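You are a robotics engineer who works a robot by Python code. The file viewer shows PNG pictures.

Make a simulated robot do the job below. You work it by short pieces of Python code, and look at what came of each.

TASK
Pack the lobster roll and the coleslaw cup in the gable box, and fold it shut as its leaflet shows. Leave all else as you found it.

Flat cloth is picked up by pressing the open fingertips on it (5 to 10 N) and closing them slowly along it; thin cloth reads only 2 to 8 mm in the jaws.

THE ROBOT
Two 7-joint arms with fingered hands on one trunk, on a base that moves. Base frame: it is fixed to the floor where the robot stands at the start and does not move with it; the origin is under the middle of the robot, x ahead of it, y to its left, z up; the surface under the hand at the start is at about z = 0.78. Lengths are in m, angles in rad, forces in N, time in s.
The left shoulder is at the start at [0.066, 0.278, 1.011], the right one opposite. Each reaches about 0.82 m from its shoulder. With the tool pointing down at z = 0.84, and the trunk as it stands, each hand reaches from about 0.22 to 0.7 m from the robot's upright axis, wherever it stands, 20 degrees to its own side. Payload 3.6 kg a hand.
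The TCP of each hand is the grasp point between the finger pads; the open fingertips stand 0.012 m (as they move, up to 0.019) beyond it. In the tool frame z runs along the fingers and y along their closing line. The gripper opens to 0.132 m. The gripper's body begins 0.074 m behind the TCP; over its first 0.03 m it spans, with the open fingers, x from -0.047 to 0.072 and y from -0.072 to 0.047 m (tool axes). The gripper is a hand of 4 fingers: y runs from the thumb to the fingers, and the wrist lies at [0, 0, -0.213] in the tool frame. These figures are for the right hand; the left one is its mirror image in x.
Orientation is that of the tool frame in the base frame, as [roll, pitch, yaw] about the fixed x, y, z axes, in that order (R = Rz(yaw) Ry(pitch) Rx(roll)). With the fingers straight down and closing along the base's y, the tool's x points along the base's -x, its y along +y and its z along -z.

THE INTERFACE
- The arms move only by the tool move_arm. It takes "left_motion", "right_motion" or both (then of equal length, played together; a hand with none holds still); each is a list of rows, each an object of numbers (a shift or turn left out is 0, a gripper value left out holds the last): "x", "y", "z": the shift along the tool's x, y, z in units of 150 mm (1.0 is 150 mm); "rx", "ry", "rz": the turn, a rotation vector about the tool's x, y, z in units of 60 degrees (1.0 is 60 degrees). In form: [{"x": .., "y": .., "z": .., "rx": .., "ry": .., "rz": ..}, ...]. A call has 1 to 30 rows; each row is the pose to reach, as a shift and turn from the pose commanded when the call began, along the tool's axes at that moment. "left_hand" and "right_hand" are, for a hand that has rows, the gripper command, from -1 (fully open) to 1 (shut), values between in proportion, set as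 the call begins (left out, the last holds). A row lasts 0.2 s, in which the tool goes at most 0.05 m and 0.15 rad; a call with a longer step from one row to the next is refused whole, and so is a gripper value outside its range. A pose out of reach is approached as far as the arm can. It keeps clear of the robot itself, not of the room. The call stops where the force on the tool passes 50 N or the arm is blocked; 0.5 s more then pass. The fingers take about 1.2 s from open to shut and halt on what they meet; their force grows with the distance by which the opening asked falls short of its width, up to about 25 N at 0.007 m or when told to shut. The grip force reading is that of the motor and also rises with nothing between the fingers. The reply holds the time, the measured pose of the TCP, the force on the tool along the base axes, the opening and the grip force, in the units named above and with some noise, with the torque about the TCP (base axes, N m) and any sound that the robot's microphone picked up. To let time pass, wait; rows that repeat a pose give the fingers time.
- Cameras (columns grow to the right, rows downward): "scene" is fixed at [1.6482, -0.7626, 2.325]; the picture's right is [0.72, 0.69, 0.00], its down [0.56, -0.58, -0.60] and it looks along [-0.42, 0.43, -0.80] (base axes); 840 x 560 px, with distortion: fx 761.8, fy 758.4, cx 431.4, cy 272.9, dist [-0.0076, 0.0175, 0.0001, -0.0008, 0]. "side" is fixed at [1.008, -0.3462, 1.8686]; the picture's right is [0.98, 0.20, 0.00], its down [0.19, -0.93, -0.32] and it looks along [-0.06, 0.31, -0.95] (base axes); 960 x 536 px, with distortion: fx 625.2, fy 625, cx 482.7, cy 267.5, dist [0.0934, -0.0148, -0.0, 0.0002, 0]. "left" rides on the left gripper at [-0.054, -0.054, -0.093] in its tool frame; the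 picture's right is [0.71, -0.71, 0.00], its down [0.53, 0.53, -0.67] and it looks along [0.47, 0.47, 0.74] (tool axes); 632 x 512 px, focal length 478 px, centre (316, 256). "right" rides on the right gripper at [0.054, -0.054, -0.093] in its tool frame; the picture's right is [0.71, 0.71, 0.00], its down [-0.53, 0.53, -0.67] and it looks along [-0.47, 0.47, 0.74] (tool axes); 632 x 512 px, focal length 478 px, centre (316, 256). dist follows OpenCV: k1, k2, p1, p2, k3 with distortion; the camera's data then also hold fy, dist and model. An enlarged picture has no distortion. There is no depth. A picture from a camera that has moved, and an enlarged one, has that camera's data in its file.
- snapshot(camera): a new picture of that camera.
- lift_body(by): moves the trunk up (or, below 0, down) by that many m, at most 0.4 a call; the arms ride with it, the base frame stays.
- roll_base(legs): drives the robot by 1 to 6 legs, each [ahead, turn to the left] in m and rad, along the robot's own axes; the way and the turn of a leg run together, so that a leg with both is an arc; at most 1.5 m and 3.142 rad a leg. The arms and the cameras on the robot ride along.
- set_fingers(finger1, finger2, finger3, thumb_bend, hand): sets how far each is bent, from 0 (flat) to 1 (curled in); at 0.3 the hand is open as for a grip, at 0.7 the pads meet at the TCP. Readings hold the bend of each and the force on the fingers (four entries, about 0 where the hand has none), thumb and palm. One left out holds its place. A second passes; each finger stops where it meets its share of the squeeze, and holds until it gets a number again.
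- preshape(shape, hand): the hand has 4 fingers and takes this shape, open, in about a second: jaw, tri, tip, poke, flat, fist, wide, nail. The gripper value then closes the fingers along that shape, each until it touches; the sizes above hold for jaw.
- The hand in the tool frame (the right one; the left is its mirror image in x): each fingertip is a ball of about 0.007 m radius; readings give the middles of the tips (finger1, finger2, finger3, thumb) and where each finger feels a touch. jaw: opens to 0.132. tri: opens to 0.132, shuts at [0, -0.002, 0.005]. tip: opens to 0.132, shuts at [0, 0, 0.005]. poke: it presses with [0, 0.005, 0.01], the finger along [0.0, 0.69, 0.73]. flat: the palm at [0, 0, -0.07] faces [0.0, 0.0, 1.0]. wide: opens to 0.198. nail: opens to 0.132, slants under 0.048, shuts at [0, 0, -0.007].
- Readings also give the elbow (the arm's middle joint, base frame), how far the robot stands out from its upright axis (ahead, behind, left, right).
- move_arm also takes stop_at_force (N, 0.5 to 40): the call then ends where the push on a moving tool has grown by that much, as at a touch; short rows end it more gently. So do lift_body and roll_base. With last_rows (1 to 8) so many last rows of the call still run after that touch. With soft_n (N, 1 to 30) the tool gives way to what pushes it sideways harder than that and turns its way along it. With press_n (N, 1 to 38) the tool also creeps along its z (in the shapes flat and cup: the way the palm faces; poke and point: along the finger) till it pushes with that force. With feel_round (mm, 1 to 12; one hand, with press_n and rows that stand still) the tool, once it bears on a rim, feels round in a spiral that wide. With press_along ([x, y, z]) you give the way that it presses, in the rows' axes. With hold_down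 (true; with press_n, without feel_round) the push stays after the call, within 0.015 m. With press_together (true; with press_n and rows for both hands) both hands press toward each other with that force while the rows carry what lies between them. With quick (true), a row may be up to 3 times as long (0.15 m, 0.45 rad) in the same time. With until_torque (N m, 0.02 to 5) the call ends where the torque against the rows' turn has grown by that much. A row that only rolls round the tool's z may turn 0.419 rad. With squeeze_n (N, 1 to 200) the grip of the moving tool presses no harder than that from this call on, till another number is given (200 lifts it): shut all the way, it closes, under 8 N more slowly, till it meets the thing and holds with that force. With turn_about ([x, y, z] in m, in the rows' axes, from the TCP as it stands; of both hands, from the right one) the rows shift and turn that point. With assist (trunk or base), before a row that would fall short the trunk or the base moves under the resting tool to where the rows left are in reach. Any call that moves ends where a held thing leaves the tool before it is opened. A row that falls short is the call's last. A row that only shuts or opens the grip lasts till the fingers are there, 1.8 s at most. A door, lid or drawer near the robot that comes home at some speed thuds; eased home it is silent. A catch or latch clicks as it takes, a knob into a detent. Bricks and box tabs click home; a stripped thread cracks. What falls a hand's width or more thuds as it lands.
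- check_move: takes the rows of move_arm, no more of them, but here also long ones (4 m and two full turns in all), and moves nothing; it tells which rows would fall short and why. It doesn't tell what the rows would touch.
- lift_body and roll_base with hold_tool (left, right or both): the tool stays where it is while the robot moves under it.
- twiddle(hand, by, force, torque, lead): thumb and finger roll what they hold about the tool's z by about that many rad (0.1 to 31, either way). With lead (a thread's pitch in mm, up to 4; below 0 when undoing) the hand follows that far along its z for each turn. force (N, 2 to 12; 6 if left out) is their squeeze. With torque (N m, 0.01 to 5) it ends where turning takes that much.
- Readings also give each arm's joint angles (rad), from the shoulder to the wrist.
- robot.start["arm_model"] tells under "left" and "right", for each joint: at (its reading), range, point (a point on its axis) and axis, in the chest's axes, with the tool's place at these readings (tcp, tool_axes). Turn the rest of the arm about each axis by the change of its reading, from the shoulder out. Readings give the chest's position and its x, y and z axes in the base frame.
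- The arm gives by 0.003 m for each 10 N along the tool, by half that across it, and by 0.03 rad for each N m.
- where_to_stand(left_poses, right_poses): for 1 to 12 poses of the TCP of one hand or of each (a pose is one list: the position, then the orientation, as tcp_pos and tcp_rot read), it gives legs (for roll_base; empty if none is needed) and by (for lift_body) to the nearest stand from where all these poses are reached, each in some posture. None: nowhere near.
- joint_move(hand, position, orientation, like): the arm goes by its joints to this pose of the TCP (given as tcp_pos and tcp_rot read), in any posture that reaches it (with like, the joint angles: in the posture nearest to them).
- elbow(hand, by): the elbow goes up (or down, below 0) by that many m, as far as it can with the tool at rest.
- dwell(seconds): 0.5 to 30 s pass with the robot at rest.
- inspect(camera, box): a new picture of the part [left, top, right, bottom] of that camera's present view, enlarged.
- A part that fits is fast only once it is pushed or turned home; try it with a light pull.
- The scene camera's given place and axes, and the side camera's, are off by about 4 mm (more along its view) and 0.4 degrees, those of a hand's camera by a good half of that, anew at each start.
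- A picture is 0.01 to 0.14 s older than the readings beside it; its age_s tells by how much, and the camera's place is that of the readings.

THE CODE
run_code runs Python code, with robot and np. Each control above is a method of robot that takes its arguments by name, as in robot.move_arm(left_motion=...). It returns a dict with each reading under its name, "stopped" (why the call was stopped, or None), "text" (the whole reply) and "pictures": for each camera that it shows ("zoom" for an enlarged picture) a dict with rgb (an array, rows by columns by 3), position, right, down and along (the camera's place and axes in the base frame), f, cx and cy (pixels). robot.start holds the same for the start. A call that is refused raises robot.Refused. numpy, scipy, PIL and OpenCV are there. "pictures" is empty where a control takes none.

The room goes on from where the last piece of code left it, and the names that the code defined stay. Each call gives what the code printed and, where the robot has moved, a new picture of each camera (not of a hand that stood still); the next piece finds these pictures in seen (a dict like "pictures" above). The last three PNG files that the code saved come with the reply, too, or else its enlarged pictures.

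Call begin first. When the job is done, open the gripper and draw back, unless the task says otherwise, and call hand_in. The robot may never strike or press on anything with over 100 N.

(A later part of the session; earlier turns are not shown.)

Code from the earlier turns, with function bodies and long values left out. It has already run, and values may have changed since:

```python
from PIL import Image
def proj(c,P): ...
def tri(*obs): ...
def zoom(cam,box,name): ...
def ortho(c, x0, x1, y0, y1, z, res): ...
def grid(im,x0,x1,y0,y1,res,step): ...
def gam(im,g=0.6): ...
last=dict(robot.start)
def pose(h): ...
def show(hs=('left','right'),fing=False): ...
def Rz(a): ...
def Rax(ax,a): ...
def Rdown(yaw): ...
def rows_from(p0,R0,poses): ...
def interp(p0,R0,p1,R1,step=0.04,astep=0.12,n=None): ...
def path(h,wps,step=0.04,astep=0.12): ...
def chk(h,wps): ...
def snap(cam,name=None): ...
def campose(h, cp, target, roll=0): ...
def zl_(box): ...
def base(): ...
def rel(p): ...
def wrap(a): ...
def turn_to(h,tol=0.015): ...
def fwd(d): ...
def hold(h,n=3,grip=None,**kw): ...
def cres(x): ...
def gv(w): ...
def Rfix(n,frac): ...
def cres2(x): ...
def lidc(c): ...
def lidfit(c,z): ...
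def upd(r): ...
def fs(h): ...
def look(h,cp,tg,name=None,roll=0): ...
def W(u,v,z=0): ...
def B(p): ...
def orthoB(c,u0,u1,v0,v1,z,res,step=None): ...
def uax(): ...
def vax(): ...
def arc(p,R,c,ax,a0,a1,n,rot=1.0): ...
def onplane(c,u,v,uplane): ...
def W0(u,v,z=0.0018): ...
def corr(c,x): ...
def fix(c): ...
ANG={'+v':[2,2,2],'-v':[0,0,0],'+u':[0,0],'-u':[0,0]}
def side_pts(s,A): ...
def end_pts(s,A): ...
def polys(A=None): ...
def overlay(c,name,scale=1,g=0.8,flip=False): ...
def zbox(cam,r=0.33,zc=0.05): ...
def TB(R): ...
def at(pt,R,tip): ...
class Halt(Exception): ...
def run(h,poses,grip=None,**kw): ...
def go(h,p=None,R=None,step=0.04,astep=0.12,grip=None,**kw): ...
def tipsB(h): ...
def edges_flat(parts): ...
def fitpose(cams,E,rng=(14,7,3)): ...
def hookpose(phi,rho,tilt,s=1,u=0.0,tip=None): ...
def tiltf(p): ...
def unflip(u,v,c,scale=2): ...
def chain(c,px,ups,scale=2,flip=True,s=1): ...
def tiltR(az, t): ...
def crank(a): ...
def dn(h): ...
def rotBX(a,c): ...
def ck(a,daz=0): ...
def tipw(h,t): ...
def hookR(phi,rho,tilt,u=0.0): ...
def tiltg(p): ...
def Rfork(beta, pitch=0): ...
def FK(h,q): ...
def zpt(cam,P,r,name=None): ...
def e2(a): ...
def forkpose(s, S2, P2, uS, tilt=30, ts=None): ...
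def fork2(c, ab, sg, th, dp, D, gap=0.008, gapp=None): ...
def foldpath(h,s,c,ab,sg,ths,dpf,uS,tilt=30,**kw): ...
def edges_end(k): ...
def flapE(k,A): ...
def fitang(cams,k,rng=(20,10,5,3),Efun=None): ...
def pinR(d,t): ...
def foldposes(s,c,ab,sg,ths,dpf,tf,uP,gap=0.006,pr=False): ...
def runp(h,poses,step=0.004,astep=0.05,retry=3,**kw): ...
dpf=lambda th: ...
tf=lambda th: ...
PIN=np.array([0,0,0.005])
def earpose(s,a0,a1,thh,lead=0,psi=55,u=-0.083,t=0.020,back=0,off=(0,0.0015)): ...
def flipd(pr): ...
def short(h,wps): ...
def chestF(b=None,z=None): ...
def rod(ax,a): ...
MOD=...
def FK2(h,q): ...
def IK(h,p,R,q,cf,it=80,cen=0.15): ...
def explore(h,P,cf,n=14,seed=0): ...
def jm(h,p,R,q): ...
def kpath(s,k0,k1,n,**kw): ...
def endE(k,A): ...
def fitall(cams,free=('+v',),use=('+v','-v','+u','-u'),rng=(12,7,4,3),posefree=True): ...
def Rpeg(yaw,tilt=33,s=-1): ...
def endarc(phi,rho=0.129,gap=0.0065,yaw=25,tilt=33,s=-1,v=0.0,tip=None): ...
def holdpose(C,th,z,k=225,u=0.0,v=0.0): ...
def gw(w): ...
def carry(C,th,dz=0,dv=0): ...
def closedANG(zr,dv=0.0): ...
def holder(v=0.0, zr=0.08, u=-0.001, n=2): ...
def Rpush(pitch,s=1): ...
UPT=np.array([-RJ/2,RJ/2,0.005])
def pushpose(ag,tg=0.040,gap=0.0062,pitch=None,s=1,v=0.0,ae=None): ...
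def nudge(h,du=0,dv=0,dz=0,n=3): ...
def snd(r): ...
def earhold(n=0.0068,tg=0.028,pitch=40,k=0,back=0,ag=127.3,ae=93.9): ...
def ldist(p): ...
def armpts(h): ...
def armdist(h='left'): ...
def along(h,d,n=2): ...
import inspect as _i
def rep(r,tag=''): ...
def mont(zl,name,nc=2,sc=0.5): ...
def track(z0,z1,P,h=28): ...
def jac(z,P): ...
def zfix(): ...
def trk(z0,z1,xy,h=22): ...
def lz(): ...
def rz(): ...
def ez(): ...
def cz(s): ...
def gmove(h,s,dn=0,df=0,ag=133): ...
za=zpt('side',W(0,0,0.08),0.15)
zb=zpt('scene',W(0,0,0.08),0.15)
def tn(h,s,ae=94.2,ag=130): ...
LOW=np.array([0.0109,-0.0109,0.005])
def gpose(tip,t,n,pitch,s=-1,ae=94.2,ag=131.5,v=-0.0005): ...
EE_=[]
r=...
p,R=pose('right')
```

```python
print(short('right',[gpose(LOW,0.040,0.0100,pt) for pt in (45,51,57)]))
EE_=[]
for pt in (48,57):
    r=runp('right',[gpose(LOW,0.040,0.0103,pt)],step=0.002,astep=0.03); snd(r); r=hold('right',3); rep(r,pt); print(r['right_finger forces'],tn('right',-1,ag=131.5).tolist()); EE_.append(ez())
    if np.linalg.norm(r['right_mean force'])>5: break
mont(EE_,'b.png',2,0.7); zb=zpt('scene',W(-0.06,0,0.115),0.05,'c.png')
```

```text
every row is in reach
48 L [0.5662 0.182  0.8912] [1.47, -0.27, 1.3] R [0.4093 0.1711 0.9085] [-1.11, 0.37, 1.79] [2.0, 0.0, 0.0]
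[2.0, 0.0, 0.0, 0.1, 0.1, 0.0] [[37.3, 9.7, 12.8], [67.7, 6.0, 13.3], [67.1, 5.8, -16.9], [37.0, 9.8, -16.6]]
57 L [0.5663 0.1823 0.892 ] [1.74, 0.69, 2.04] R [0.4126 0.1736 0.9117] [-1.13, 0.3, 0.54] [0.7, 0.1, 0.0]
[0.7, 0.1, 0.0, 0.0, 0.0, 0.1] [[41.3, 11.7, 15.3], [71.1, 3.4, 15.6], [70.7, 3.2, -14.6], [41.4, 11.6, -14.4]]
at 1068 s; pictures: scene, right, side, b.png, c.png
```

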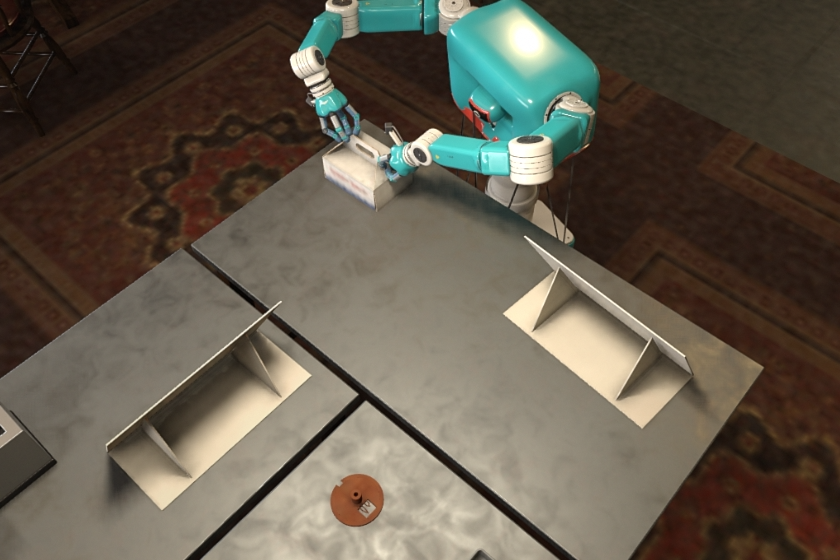

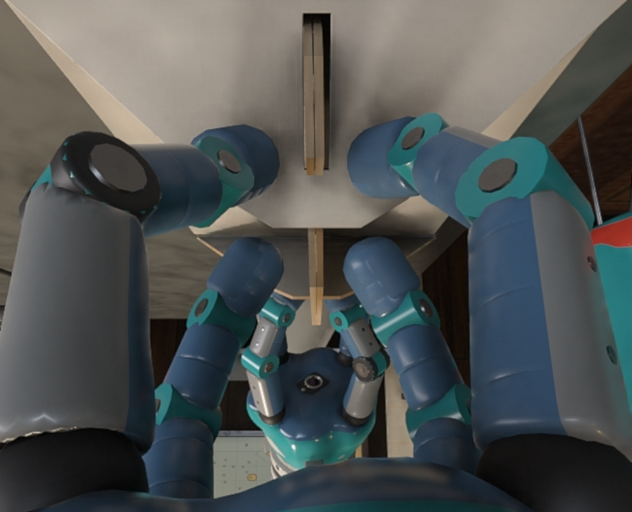

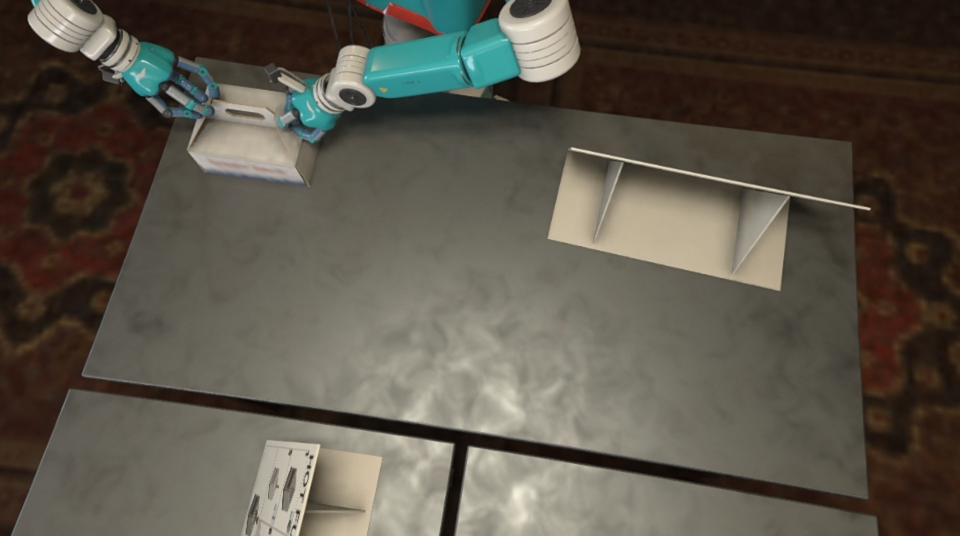

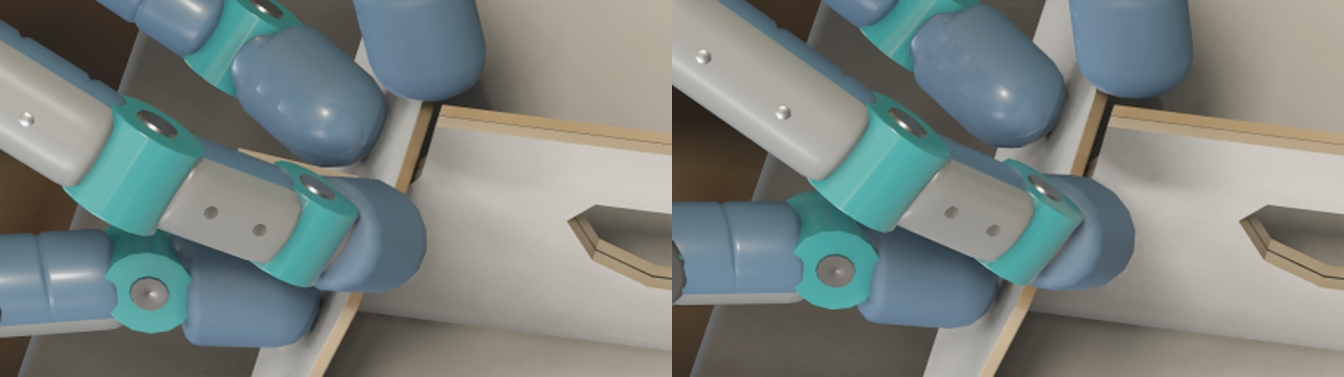

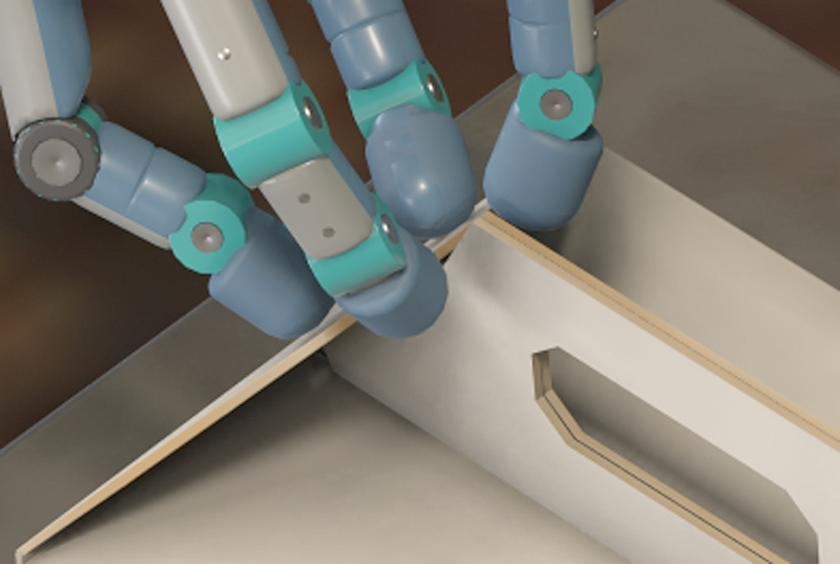

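```python
z0=zfix(); CC=[]; RR=[]
r=gmove('right',-1,dn=0.0008,df=0.003,ag=132); r=hold('right',3); rep(r,'pre'); print(r['right_finger forces'],tn('right',-1,ag=131.5).tolist())
for k in range(4):
    r=gmove('right',-1,df=0.0017,ag=133); r=hold('right',3); z1=zfix(); rep(r,k); print(r['right_finger forces'],tn('right',-1,ag=131.5).tolist(),'hole',trk(z0,z1,(630,133))); CC.append(cz(-1)); RR.append(robot.inspect(camera='right',box=[200,80,440,300])['pictures']['zoom'])
    if np.linalg.norm(r['right_mean force'])>6: break
mont(CC,'a.png',2,0.6); mont(RR,'b.png',2,0.9)
```

```text
pre L [0.5661 0.1822 0.8918] [0.61, 0.27, 1.23] R [0.4122 0.1717 0.9081] [-1.02, 0.19, 2.82] [3.2, 0.1, 0.1]
[3.2, 0.1, 0.1, 0.0, 0.1, 0.1] [[39.1, 8.9, 12.1], [68.1, 1.4, 13.7], [67.6, 1.2, -16.5], [38.4, 9.6, -16.2]]
0 L [0.5662 0.1819 0.8914] [1.41, -0.18, 1.29] R [0.4111 0.1726 0.909 ] [-1.64, -0.57, 3.0] [2.8, 0.1, 0.0]
[2.8, 0.1, 0.0, 0.0, 0.0, 0.1] [[37.3, 10.8, 15.9], [68.1, 2.8, 14.7], [67.5, 2.5, -15.5], [38.3, 10.9, -15.2]] hole [ 0.1 -0. ]
1 L [0.5663 0.1821 0.8917] [1.58, -0.11, 1.22] R [0.4108 0.1728 0.9091] [-2.29, 0.03, 3.94] [5.1, 0.1, 0.1]
[5.1, 0.1, 0.1, 0.0, 0.1, 0.1] [[36.4, 10.2, 15.7], [68.0, 3.1, 14.9], [67.4, 2.8, -15.3], [38.2, 11.2, -15.0]] hole [ 0.1 -0. ]
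2 L [0.5663 0.1821 0.8917] [1.76, -0.56, 1.42] R [0.4086 0.1722 0.907 ] [-1.47, 0.89, 4.65] [4.0, 2.1, 0.2]
[4.0, 2.1, 0.2, 0.0, 0.0, 0.1] [[34.6, 11.4, 15.2], [65.3, 2.6, 15.2], [64.4, 3.1, -15.7], [35.2, 11.5, -15.5]] hole [0.1 0.2]
3 L [0.5664 0.1821 0.8916] [1.5, -0.31, 1.22] R [0.4068 0.1726 0.9056] [-0.25, -0.32, 4.64] [3.3, 3.1, 0.9]
[3.3, 3.1, 0.9, 0.0, 0.1, 0.1] [[32.1, 11.9, 16.5], [62.0, 4.2, 15.3], [62.0, 3.3, -15.7], [33.0, 11.9, -15.1]] hole [0.  0.2]
at 1077 s; pictures: scene, right, side, a.png, b.png
```

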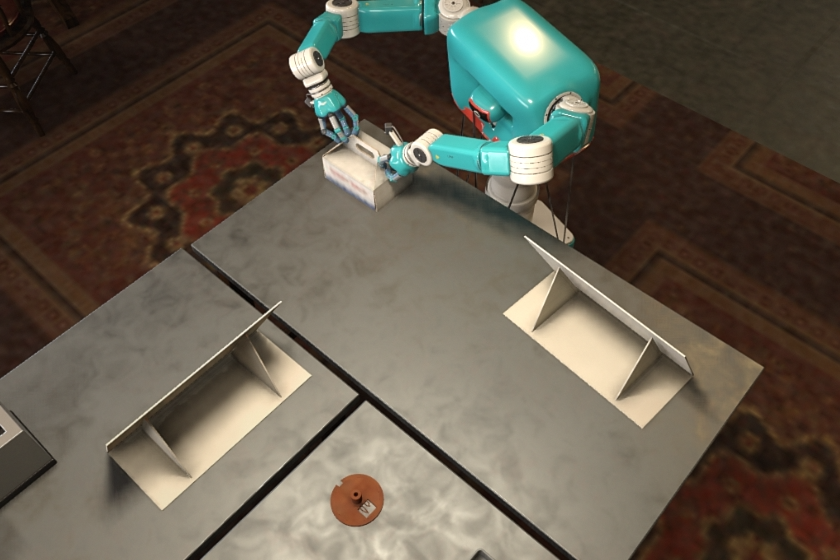

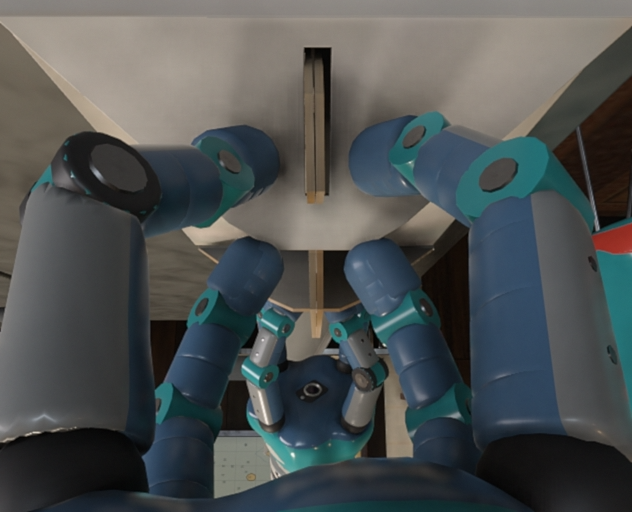

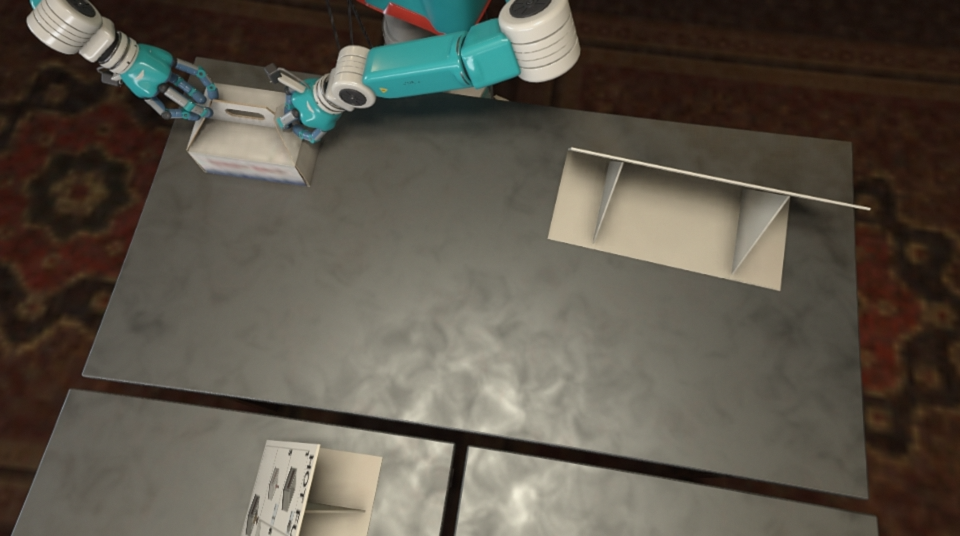

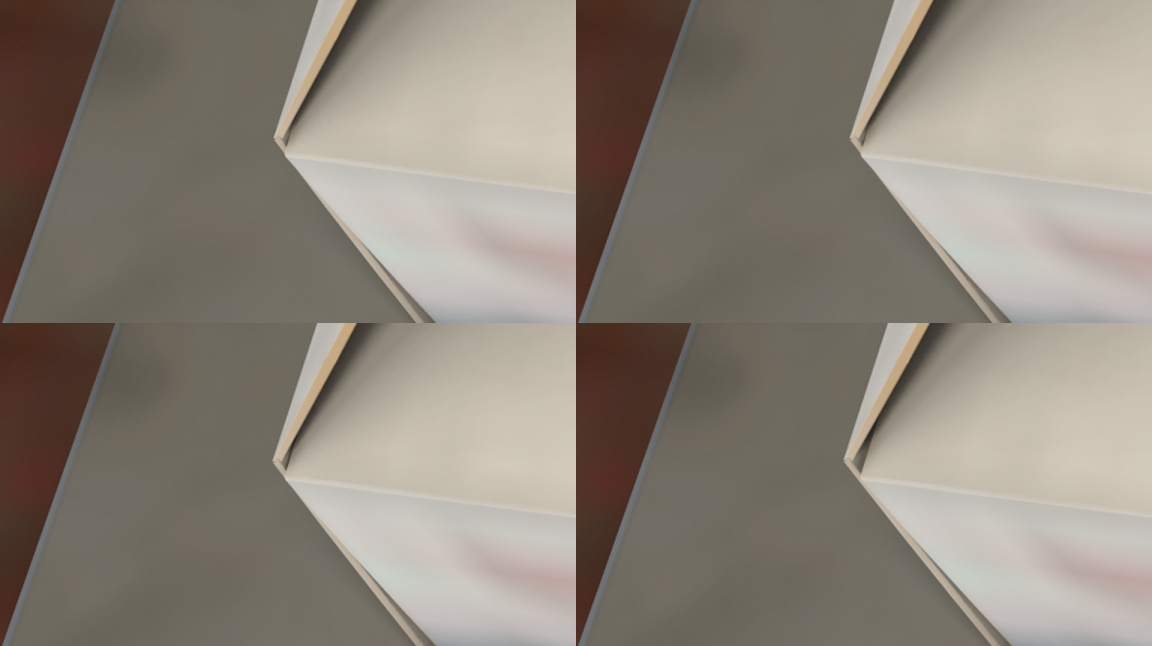

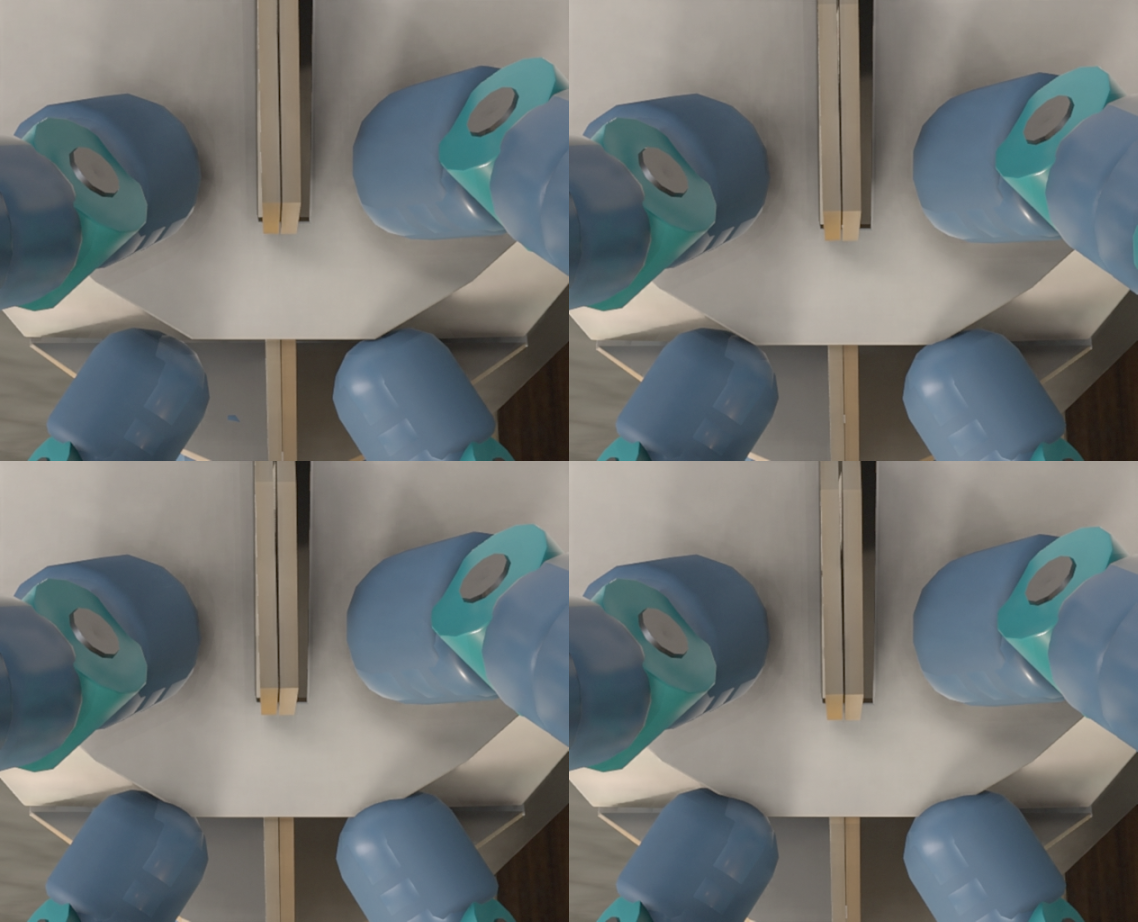

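```python
CC=[]; RR=[]
for k in range(4):
    ff=last['right_finger forces']; low=ff[0]+ff[4]
    r=gmove('right',-1,dn=(-0.0006 if low>2.2 else 0),df=0.0014,ag=134); r=hold('right',3); z1=zfix(); rep(r,k); print(r['right_finger forces'],tn('right',-1,ag=131.5).tolist(),'hole',trk(z0,z1,(630,133))); CC.append(cz(-1)); RR.append(robot.inspect(camera='right',box=[200,80,440,300])['pictures']['zoom'])
    if np.linalg.norm(r['right_mean force'])>7.5: break
mont(CC,'a.png',2,0.6); mont(RR,'b.png',2,0.9); Image.fromarray(gam(lz()['rgb'],0.7)).save('c.png')
```

```text
0 L [0.5663 0.1821 0.8913] [0.82, 0.42, 1.73] R [0.4073 0.1731 0.9056] [-0.3, 0.0, 5.37] [2.9, 3.5, 0.8]
   >> heard: click, click
[2.9, 3.5, 0.8, 0.0, 0.0, 0.1] [[32.5, 11.5, 17.0], [62.0, 2.9, 15.8], [62.3, 2.9, -15.3], [33.3, 11.5, -14.5]] hole [-0.   0.3]
1 L [0.5664 0.1825 0.8917] [0.94, -0.04, 1.53] R [0.4057 0.1738 0.905 ] [0.76, 0.52, 5.51] [2.4, 3.0, 0.5]
[2.4, 3.0, 0.5, 0.0, 0.1, 0.0] [[31.0, 12.2, 17.8], [60.5, 3.7, 16.6], [60.8, 3.7, -14.4], [31.8, 12.2, -13.8]] hole [-0.3  0.4]
2 L [0.5663 0.1823 0.8913] [0.59, 0.33, 1.09] R [0.4035 0.1731 0.9043] [0.93, 0.32, 5.43] [0.0, 3.7, 2.7]
[0.0, 3.7, 2.7, 0.1, 0.0, 0.1] [[28.9, 13.6, 16.3], [59.3, 5.6, 16.1], [58.6, 4.8, -14.9], [29.8, 13.4, -14.3]] hole [-0.5  0.3]
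3 L [0.5663 0.1823 0.8912] [0.65, -0.19, 1.2] R [0.4033 0.1725 0.9041] [0.3, 0.68, 6.2] [0.0, 4.2, 2.9]
[0.0, 4.2, 2.9, 0.0, 0.1, 0.1] [[28.5, 13.7, 15.7], [59.0, 5.6, 15.6], [57.9, 5.1, -14.9], [29.5, 13.5, -14.9]] hole [-0.8  0.4]
at 1084 s; pictures: scene, right, side, a.png, b.png, c.png
```

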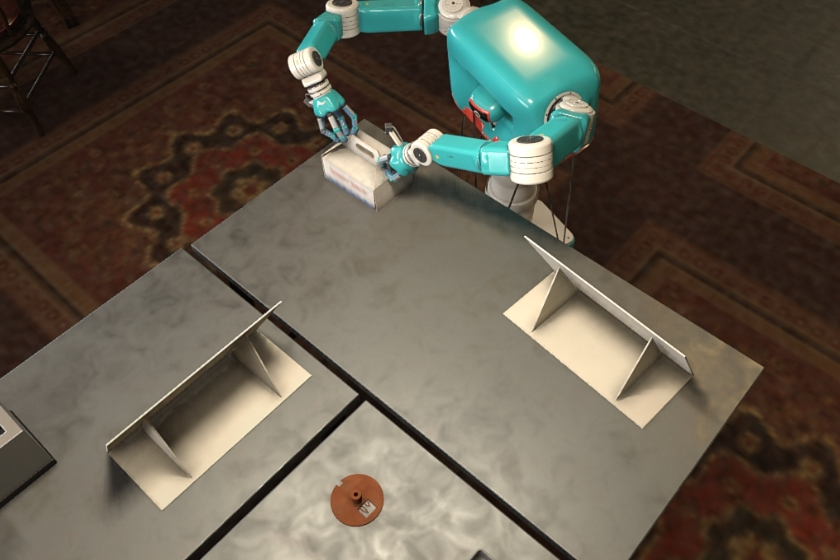

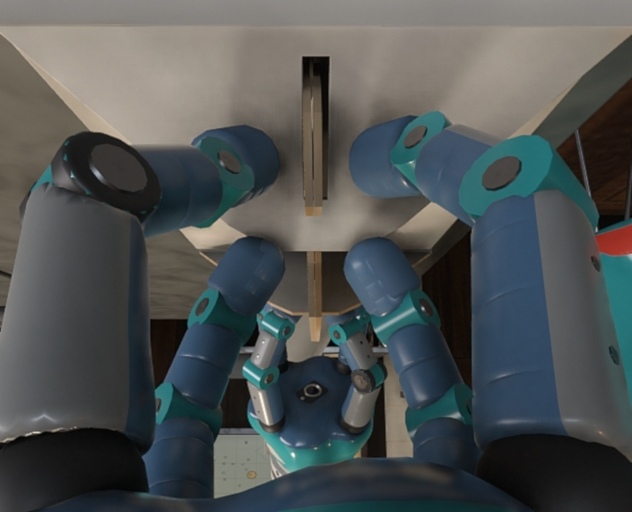

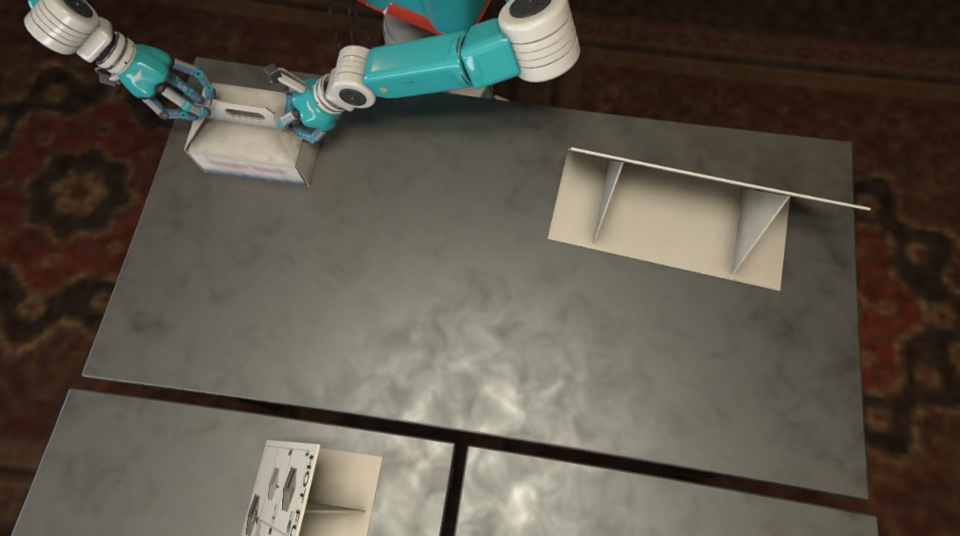

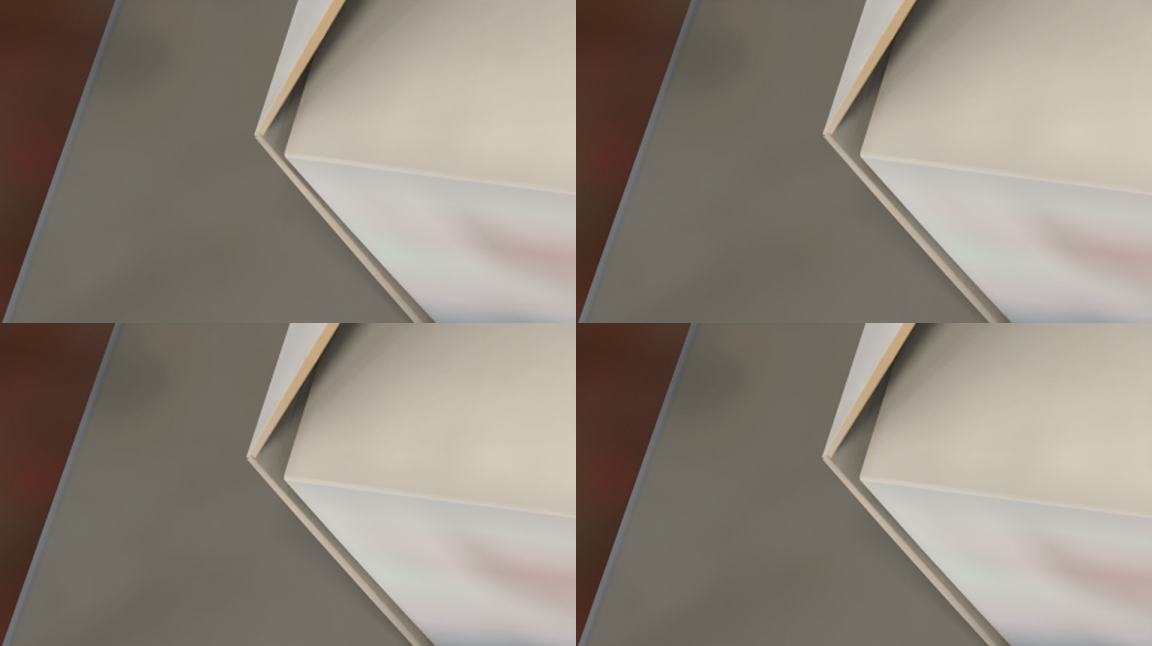

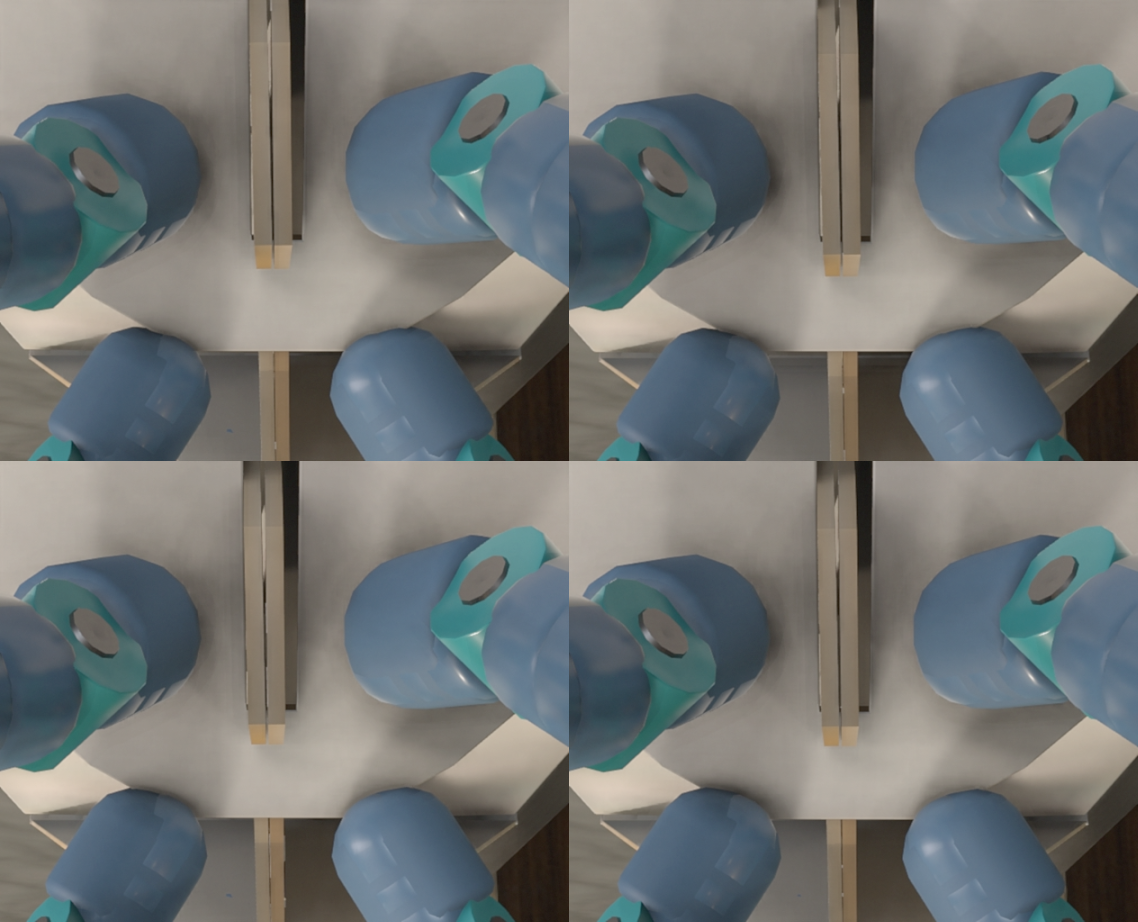

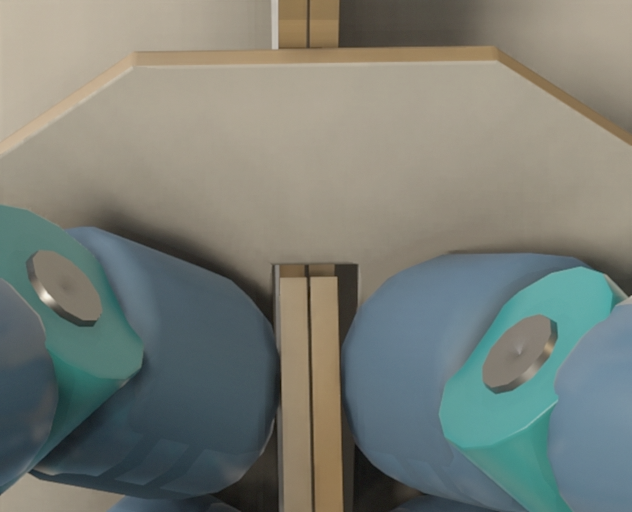

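```python
r=robot.dwell(seconds=2); 
CC=[]; RR=[]
for k in range(4):
    r=gmove('right',-1,df=-0.0016,ag=134); r=hold('right',3); z1=zfix(); rep(r,k); print(r['right_finger forces'],tn('right',-1,ag=131.5).tolist(),'hole',trk(z0,z1,(630,133))); CC.append(cz(-1)); RR.append(robot.inspect(camera='right',box=[200,80,440,300])['pictures']['zoom'])
mont(CC,'a.png',2,0.6); mont(RR,'b.png',2,0.9); Image.fromarray(gam(lz()['rgb'],0.7)).save('c.png')
```

```text
0 L [0.5664 0.1822 0.8912] [1.55, -0.36, 0.97] R [0.4032 0.1731 0.9051] [-0.45, 1.32, 6.46] [0.1, 3.8, 3.1]
[0.1, 3.8, 3.1, 0.1, 0.0, 0.1] [[29.3, 14.4, 16.3], [59.7, 6.3, 16.2], [59.7, 5.8, -15.1], [30.2, 14.2, -14.3]] hole [-0.9  0.8]
1 L [0.5663 0.1822 0.8912] [1.25, -0.01, 1.04] R [0.4037 0.1737 0.9055] [-1.49, 1.63, 5.03] [0.1, 4.4, 1.2]
[0.1, 4.4, 1.2, 0.1, 0.0, 0.0] [[29.9, 14.3, 16.9], [59.5, 6.3, 16.0], [59.6, 6.1, -14.9], [30.8, 14.0, -13.7]] hole [-1.  1.]
2 L [0.566  0.1823 0.8918] [0.75, 0.11, 0.73] R [0.4053 0.1727 0.9043] [-1.42, 0.75, 2.98] [0.1, 2.4, 0.7]
[0.1, 2.4, 0.7, 0.0, 0.0, 0.0] [[30.0, 12.4, 15.8], [59.5, 4.3, 15.0], [59.9, 4.3, -15.0], [31.0, 12.1, -14.8]] hole [-1.   1.1]
3 L [0.5659 0.1822 0.8917] [0.78, 0.31, 0.96] R [0.4059 0.1729 0.9064] [-1.34, 1.07, 2.45] [2.5, 0.9, 0.0]
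[2.5, 0.9, 0.0, 0.1, 0.0, 0.1] [[33.2, 13.3, 14.6], [61.6, 4.8, 15.8], [62.4, 4.8, -15.4], [33.2, 13.0, -15.1]] hole [-1.1  1.3]
at 1093 s; pictures: scene, side, a.png, b.png, c.png
```

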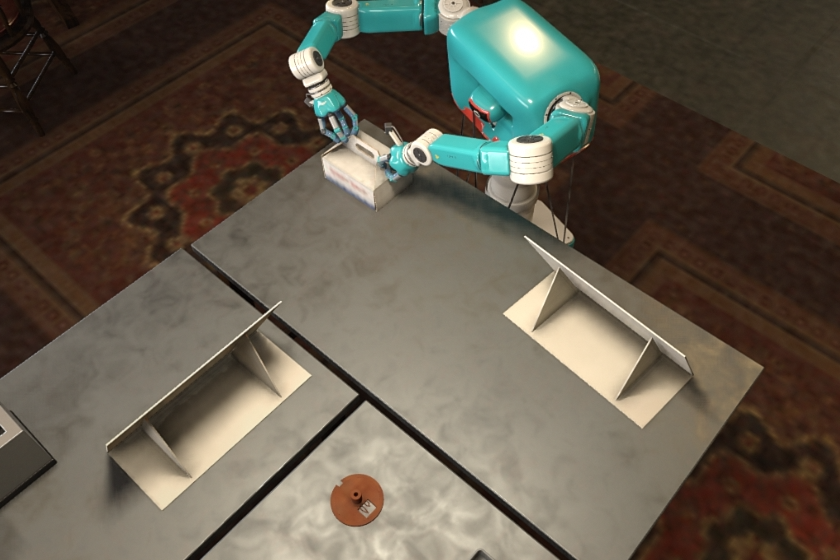

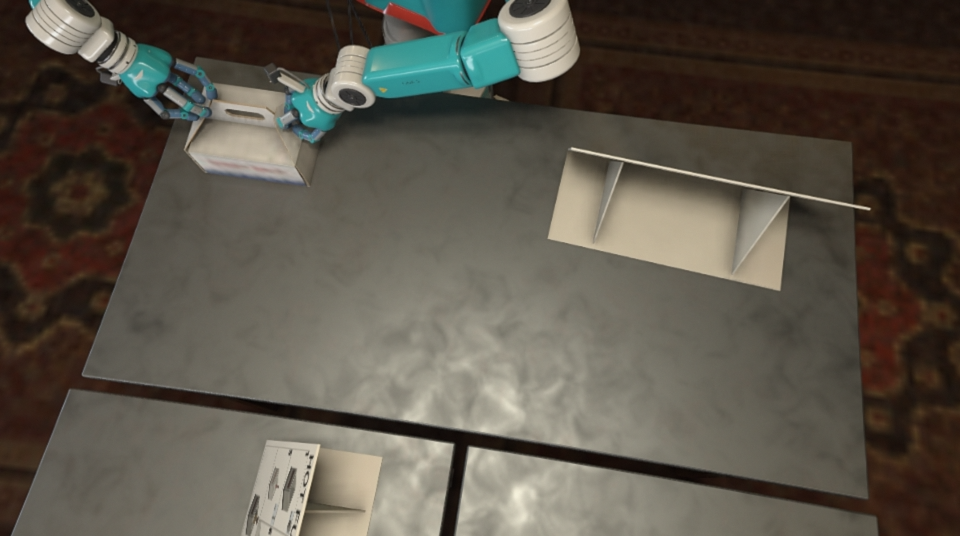

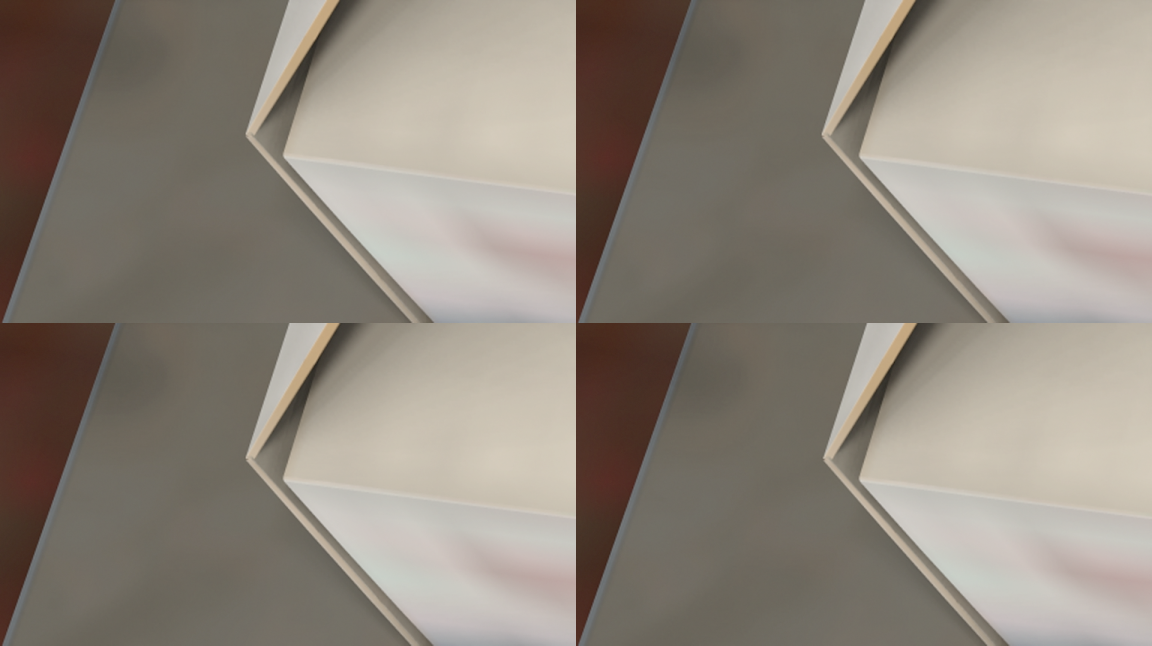

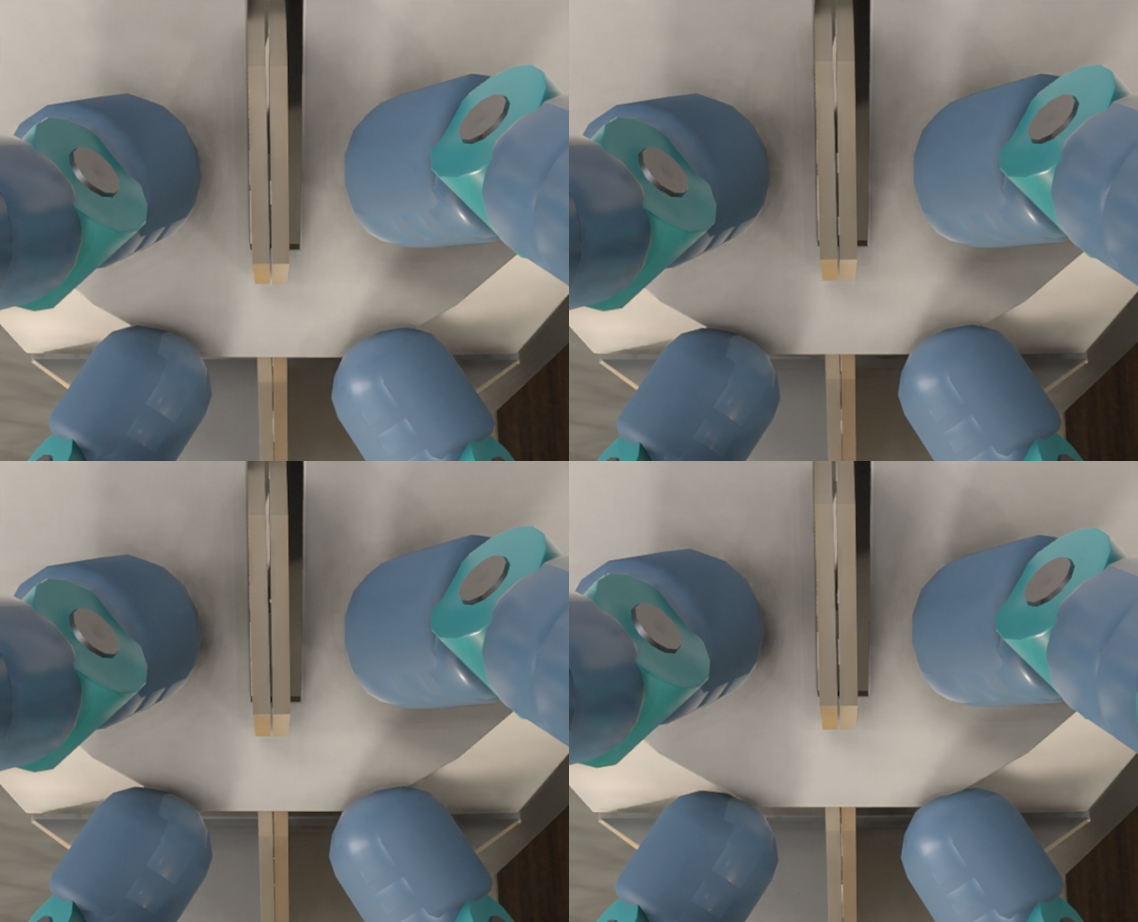

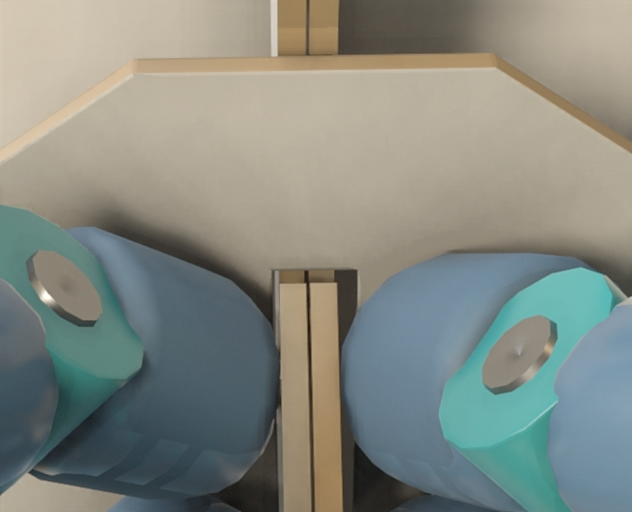

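```python
CC=[]; RR=[]
for k in range(4):
    r=gmove('right',-1,dn=-0.0013,ag=134); r=hold('right',3); z1=zfix(); rep(r,k); print(r['right_finger forces'],tn('right',-1,ag=131.5).tolist(),'hole',trk(z0,z1,(630,133))); CC.append(cz(-1)); RR.append(robot.inspect(camera='right',box=[200,80,440,300])['pictures']['zoom'])
mont(CC,'a.png',2,0.6); mont(RR,'b.png',2,0.9); Image.fromarray(gam(lz()['rgb'],0.7)).save('c.png')
```

```text
0 L [0.5661 0.1821 0.8916] [0.34, 0.22, 1.29] R [0.4057 0.1724 0.9057] [-0.05, 0.85, 1.3] [1.3, 1.1, 0.0]
[1.3, 1.1, 0.0, 0.1, 0.0, 0.0] [[31.4, 12.3, 15.5], [60.9, 4.5, 15.3], [61.8, 4.6, -15.9], [32.5, 12.7, -15.6]] hole [-1.2  1.4]
1 L [0.5661 0.1822 0.8917] [0.38, -0.16, 0.42] R [0.4041 0.1727 0.9061] [0.06, -0.02, 1.06] [0.1, 0.9, 0.1]
[0.1, 0.9, 0.1, 0.0, 0.1, 0.1] [[31.2, 14.5, 15.3], [61.5, 6.4, 15.2], [61.0, 6.0, -15.5], [31.7, 14.2, -15.2]] hole [-1.4  1.5]
2 L [0.5661 0.182  0.8915] [0.6, -0.09, 0.99] R [0.4038 0.1722 0.9084] [0.41, 0.4, 0.04] [0.1, 0.6, 0.0]
[0.1, 0.6, 0.0, 0.0, 0.0, 0.0] [[32.7, 16.3, 14.8], [63.0, 8.1, 14.7], [62.5, 7.8, -16.0], [33.2, 16.0, -15.7]] hole [-1.6  1.3]
3 L [0.5661 0.182  0.8915] [0.69, 0.09, 0.55] R [0.4018 0.1731 0.9089] [0.25, 0.3, 0.12] [0.0, 0.4, 0.0]
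[0.0, 0.4, 0.0, 0.1, 0.1, 0.0] [[31.8, 18.1, 15.8], [61.5, 10.0, 15.9], [61.6, 9.6, -14.9], [32.3, 17.8, -14.7]] hole [-1.7  1.3]
at 1099 s; pictures: scene, right, side, a.png, b.png, c.png
```

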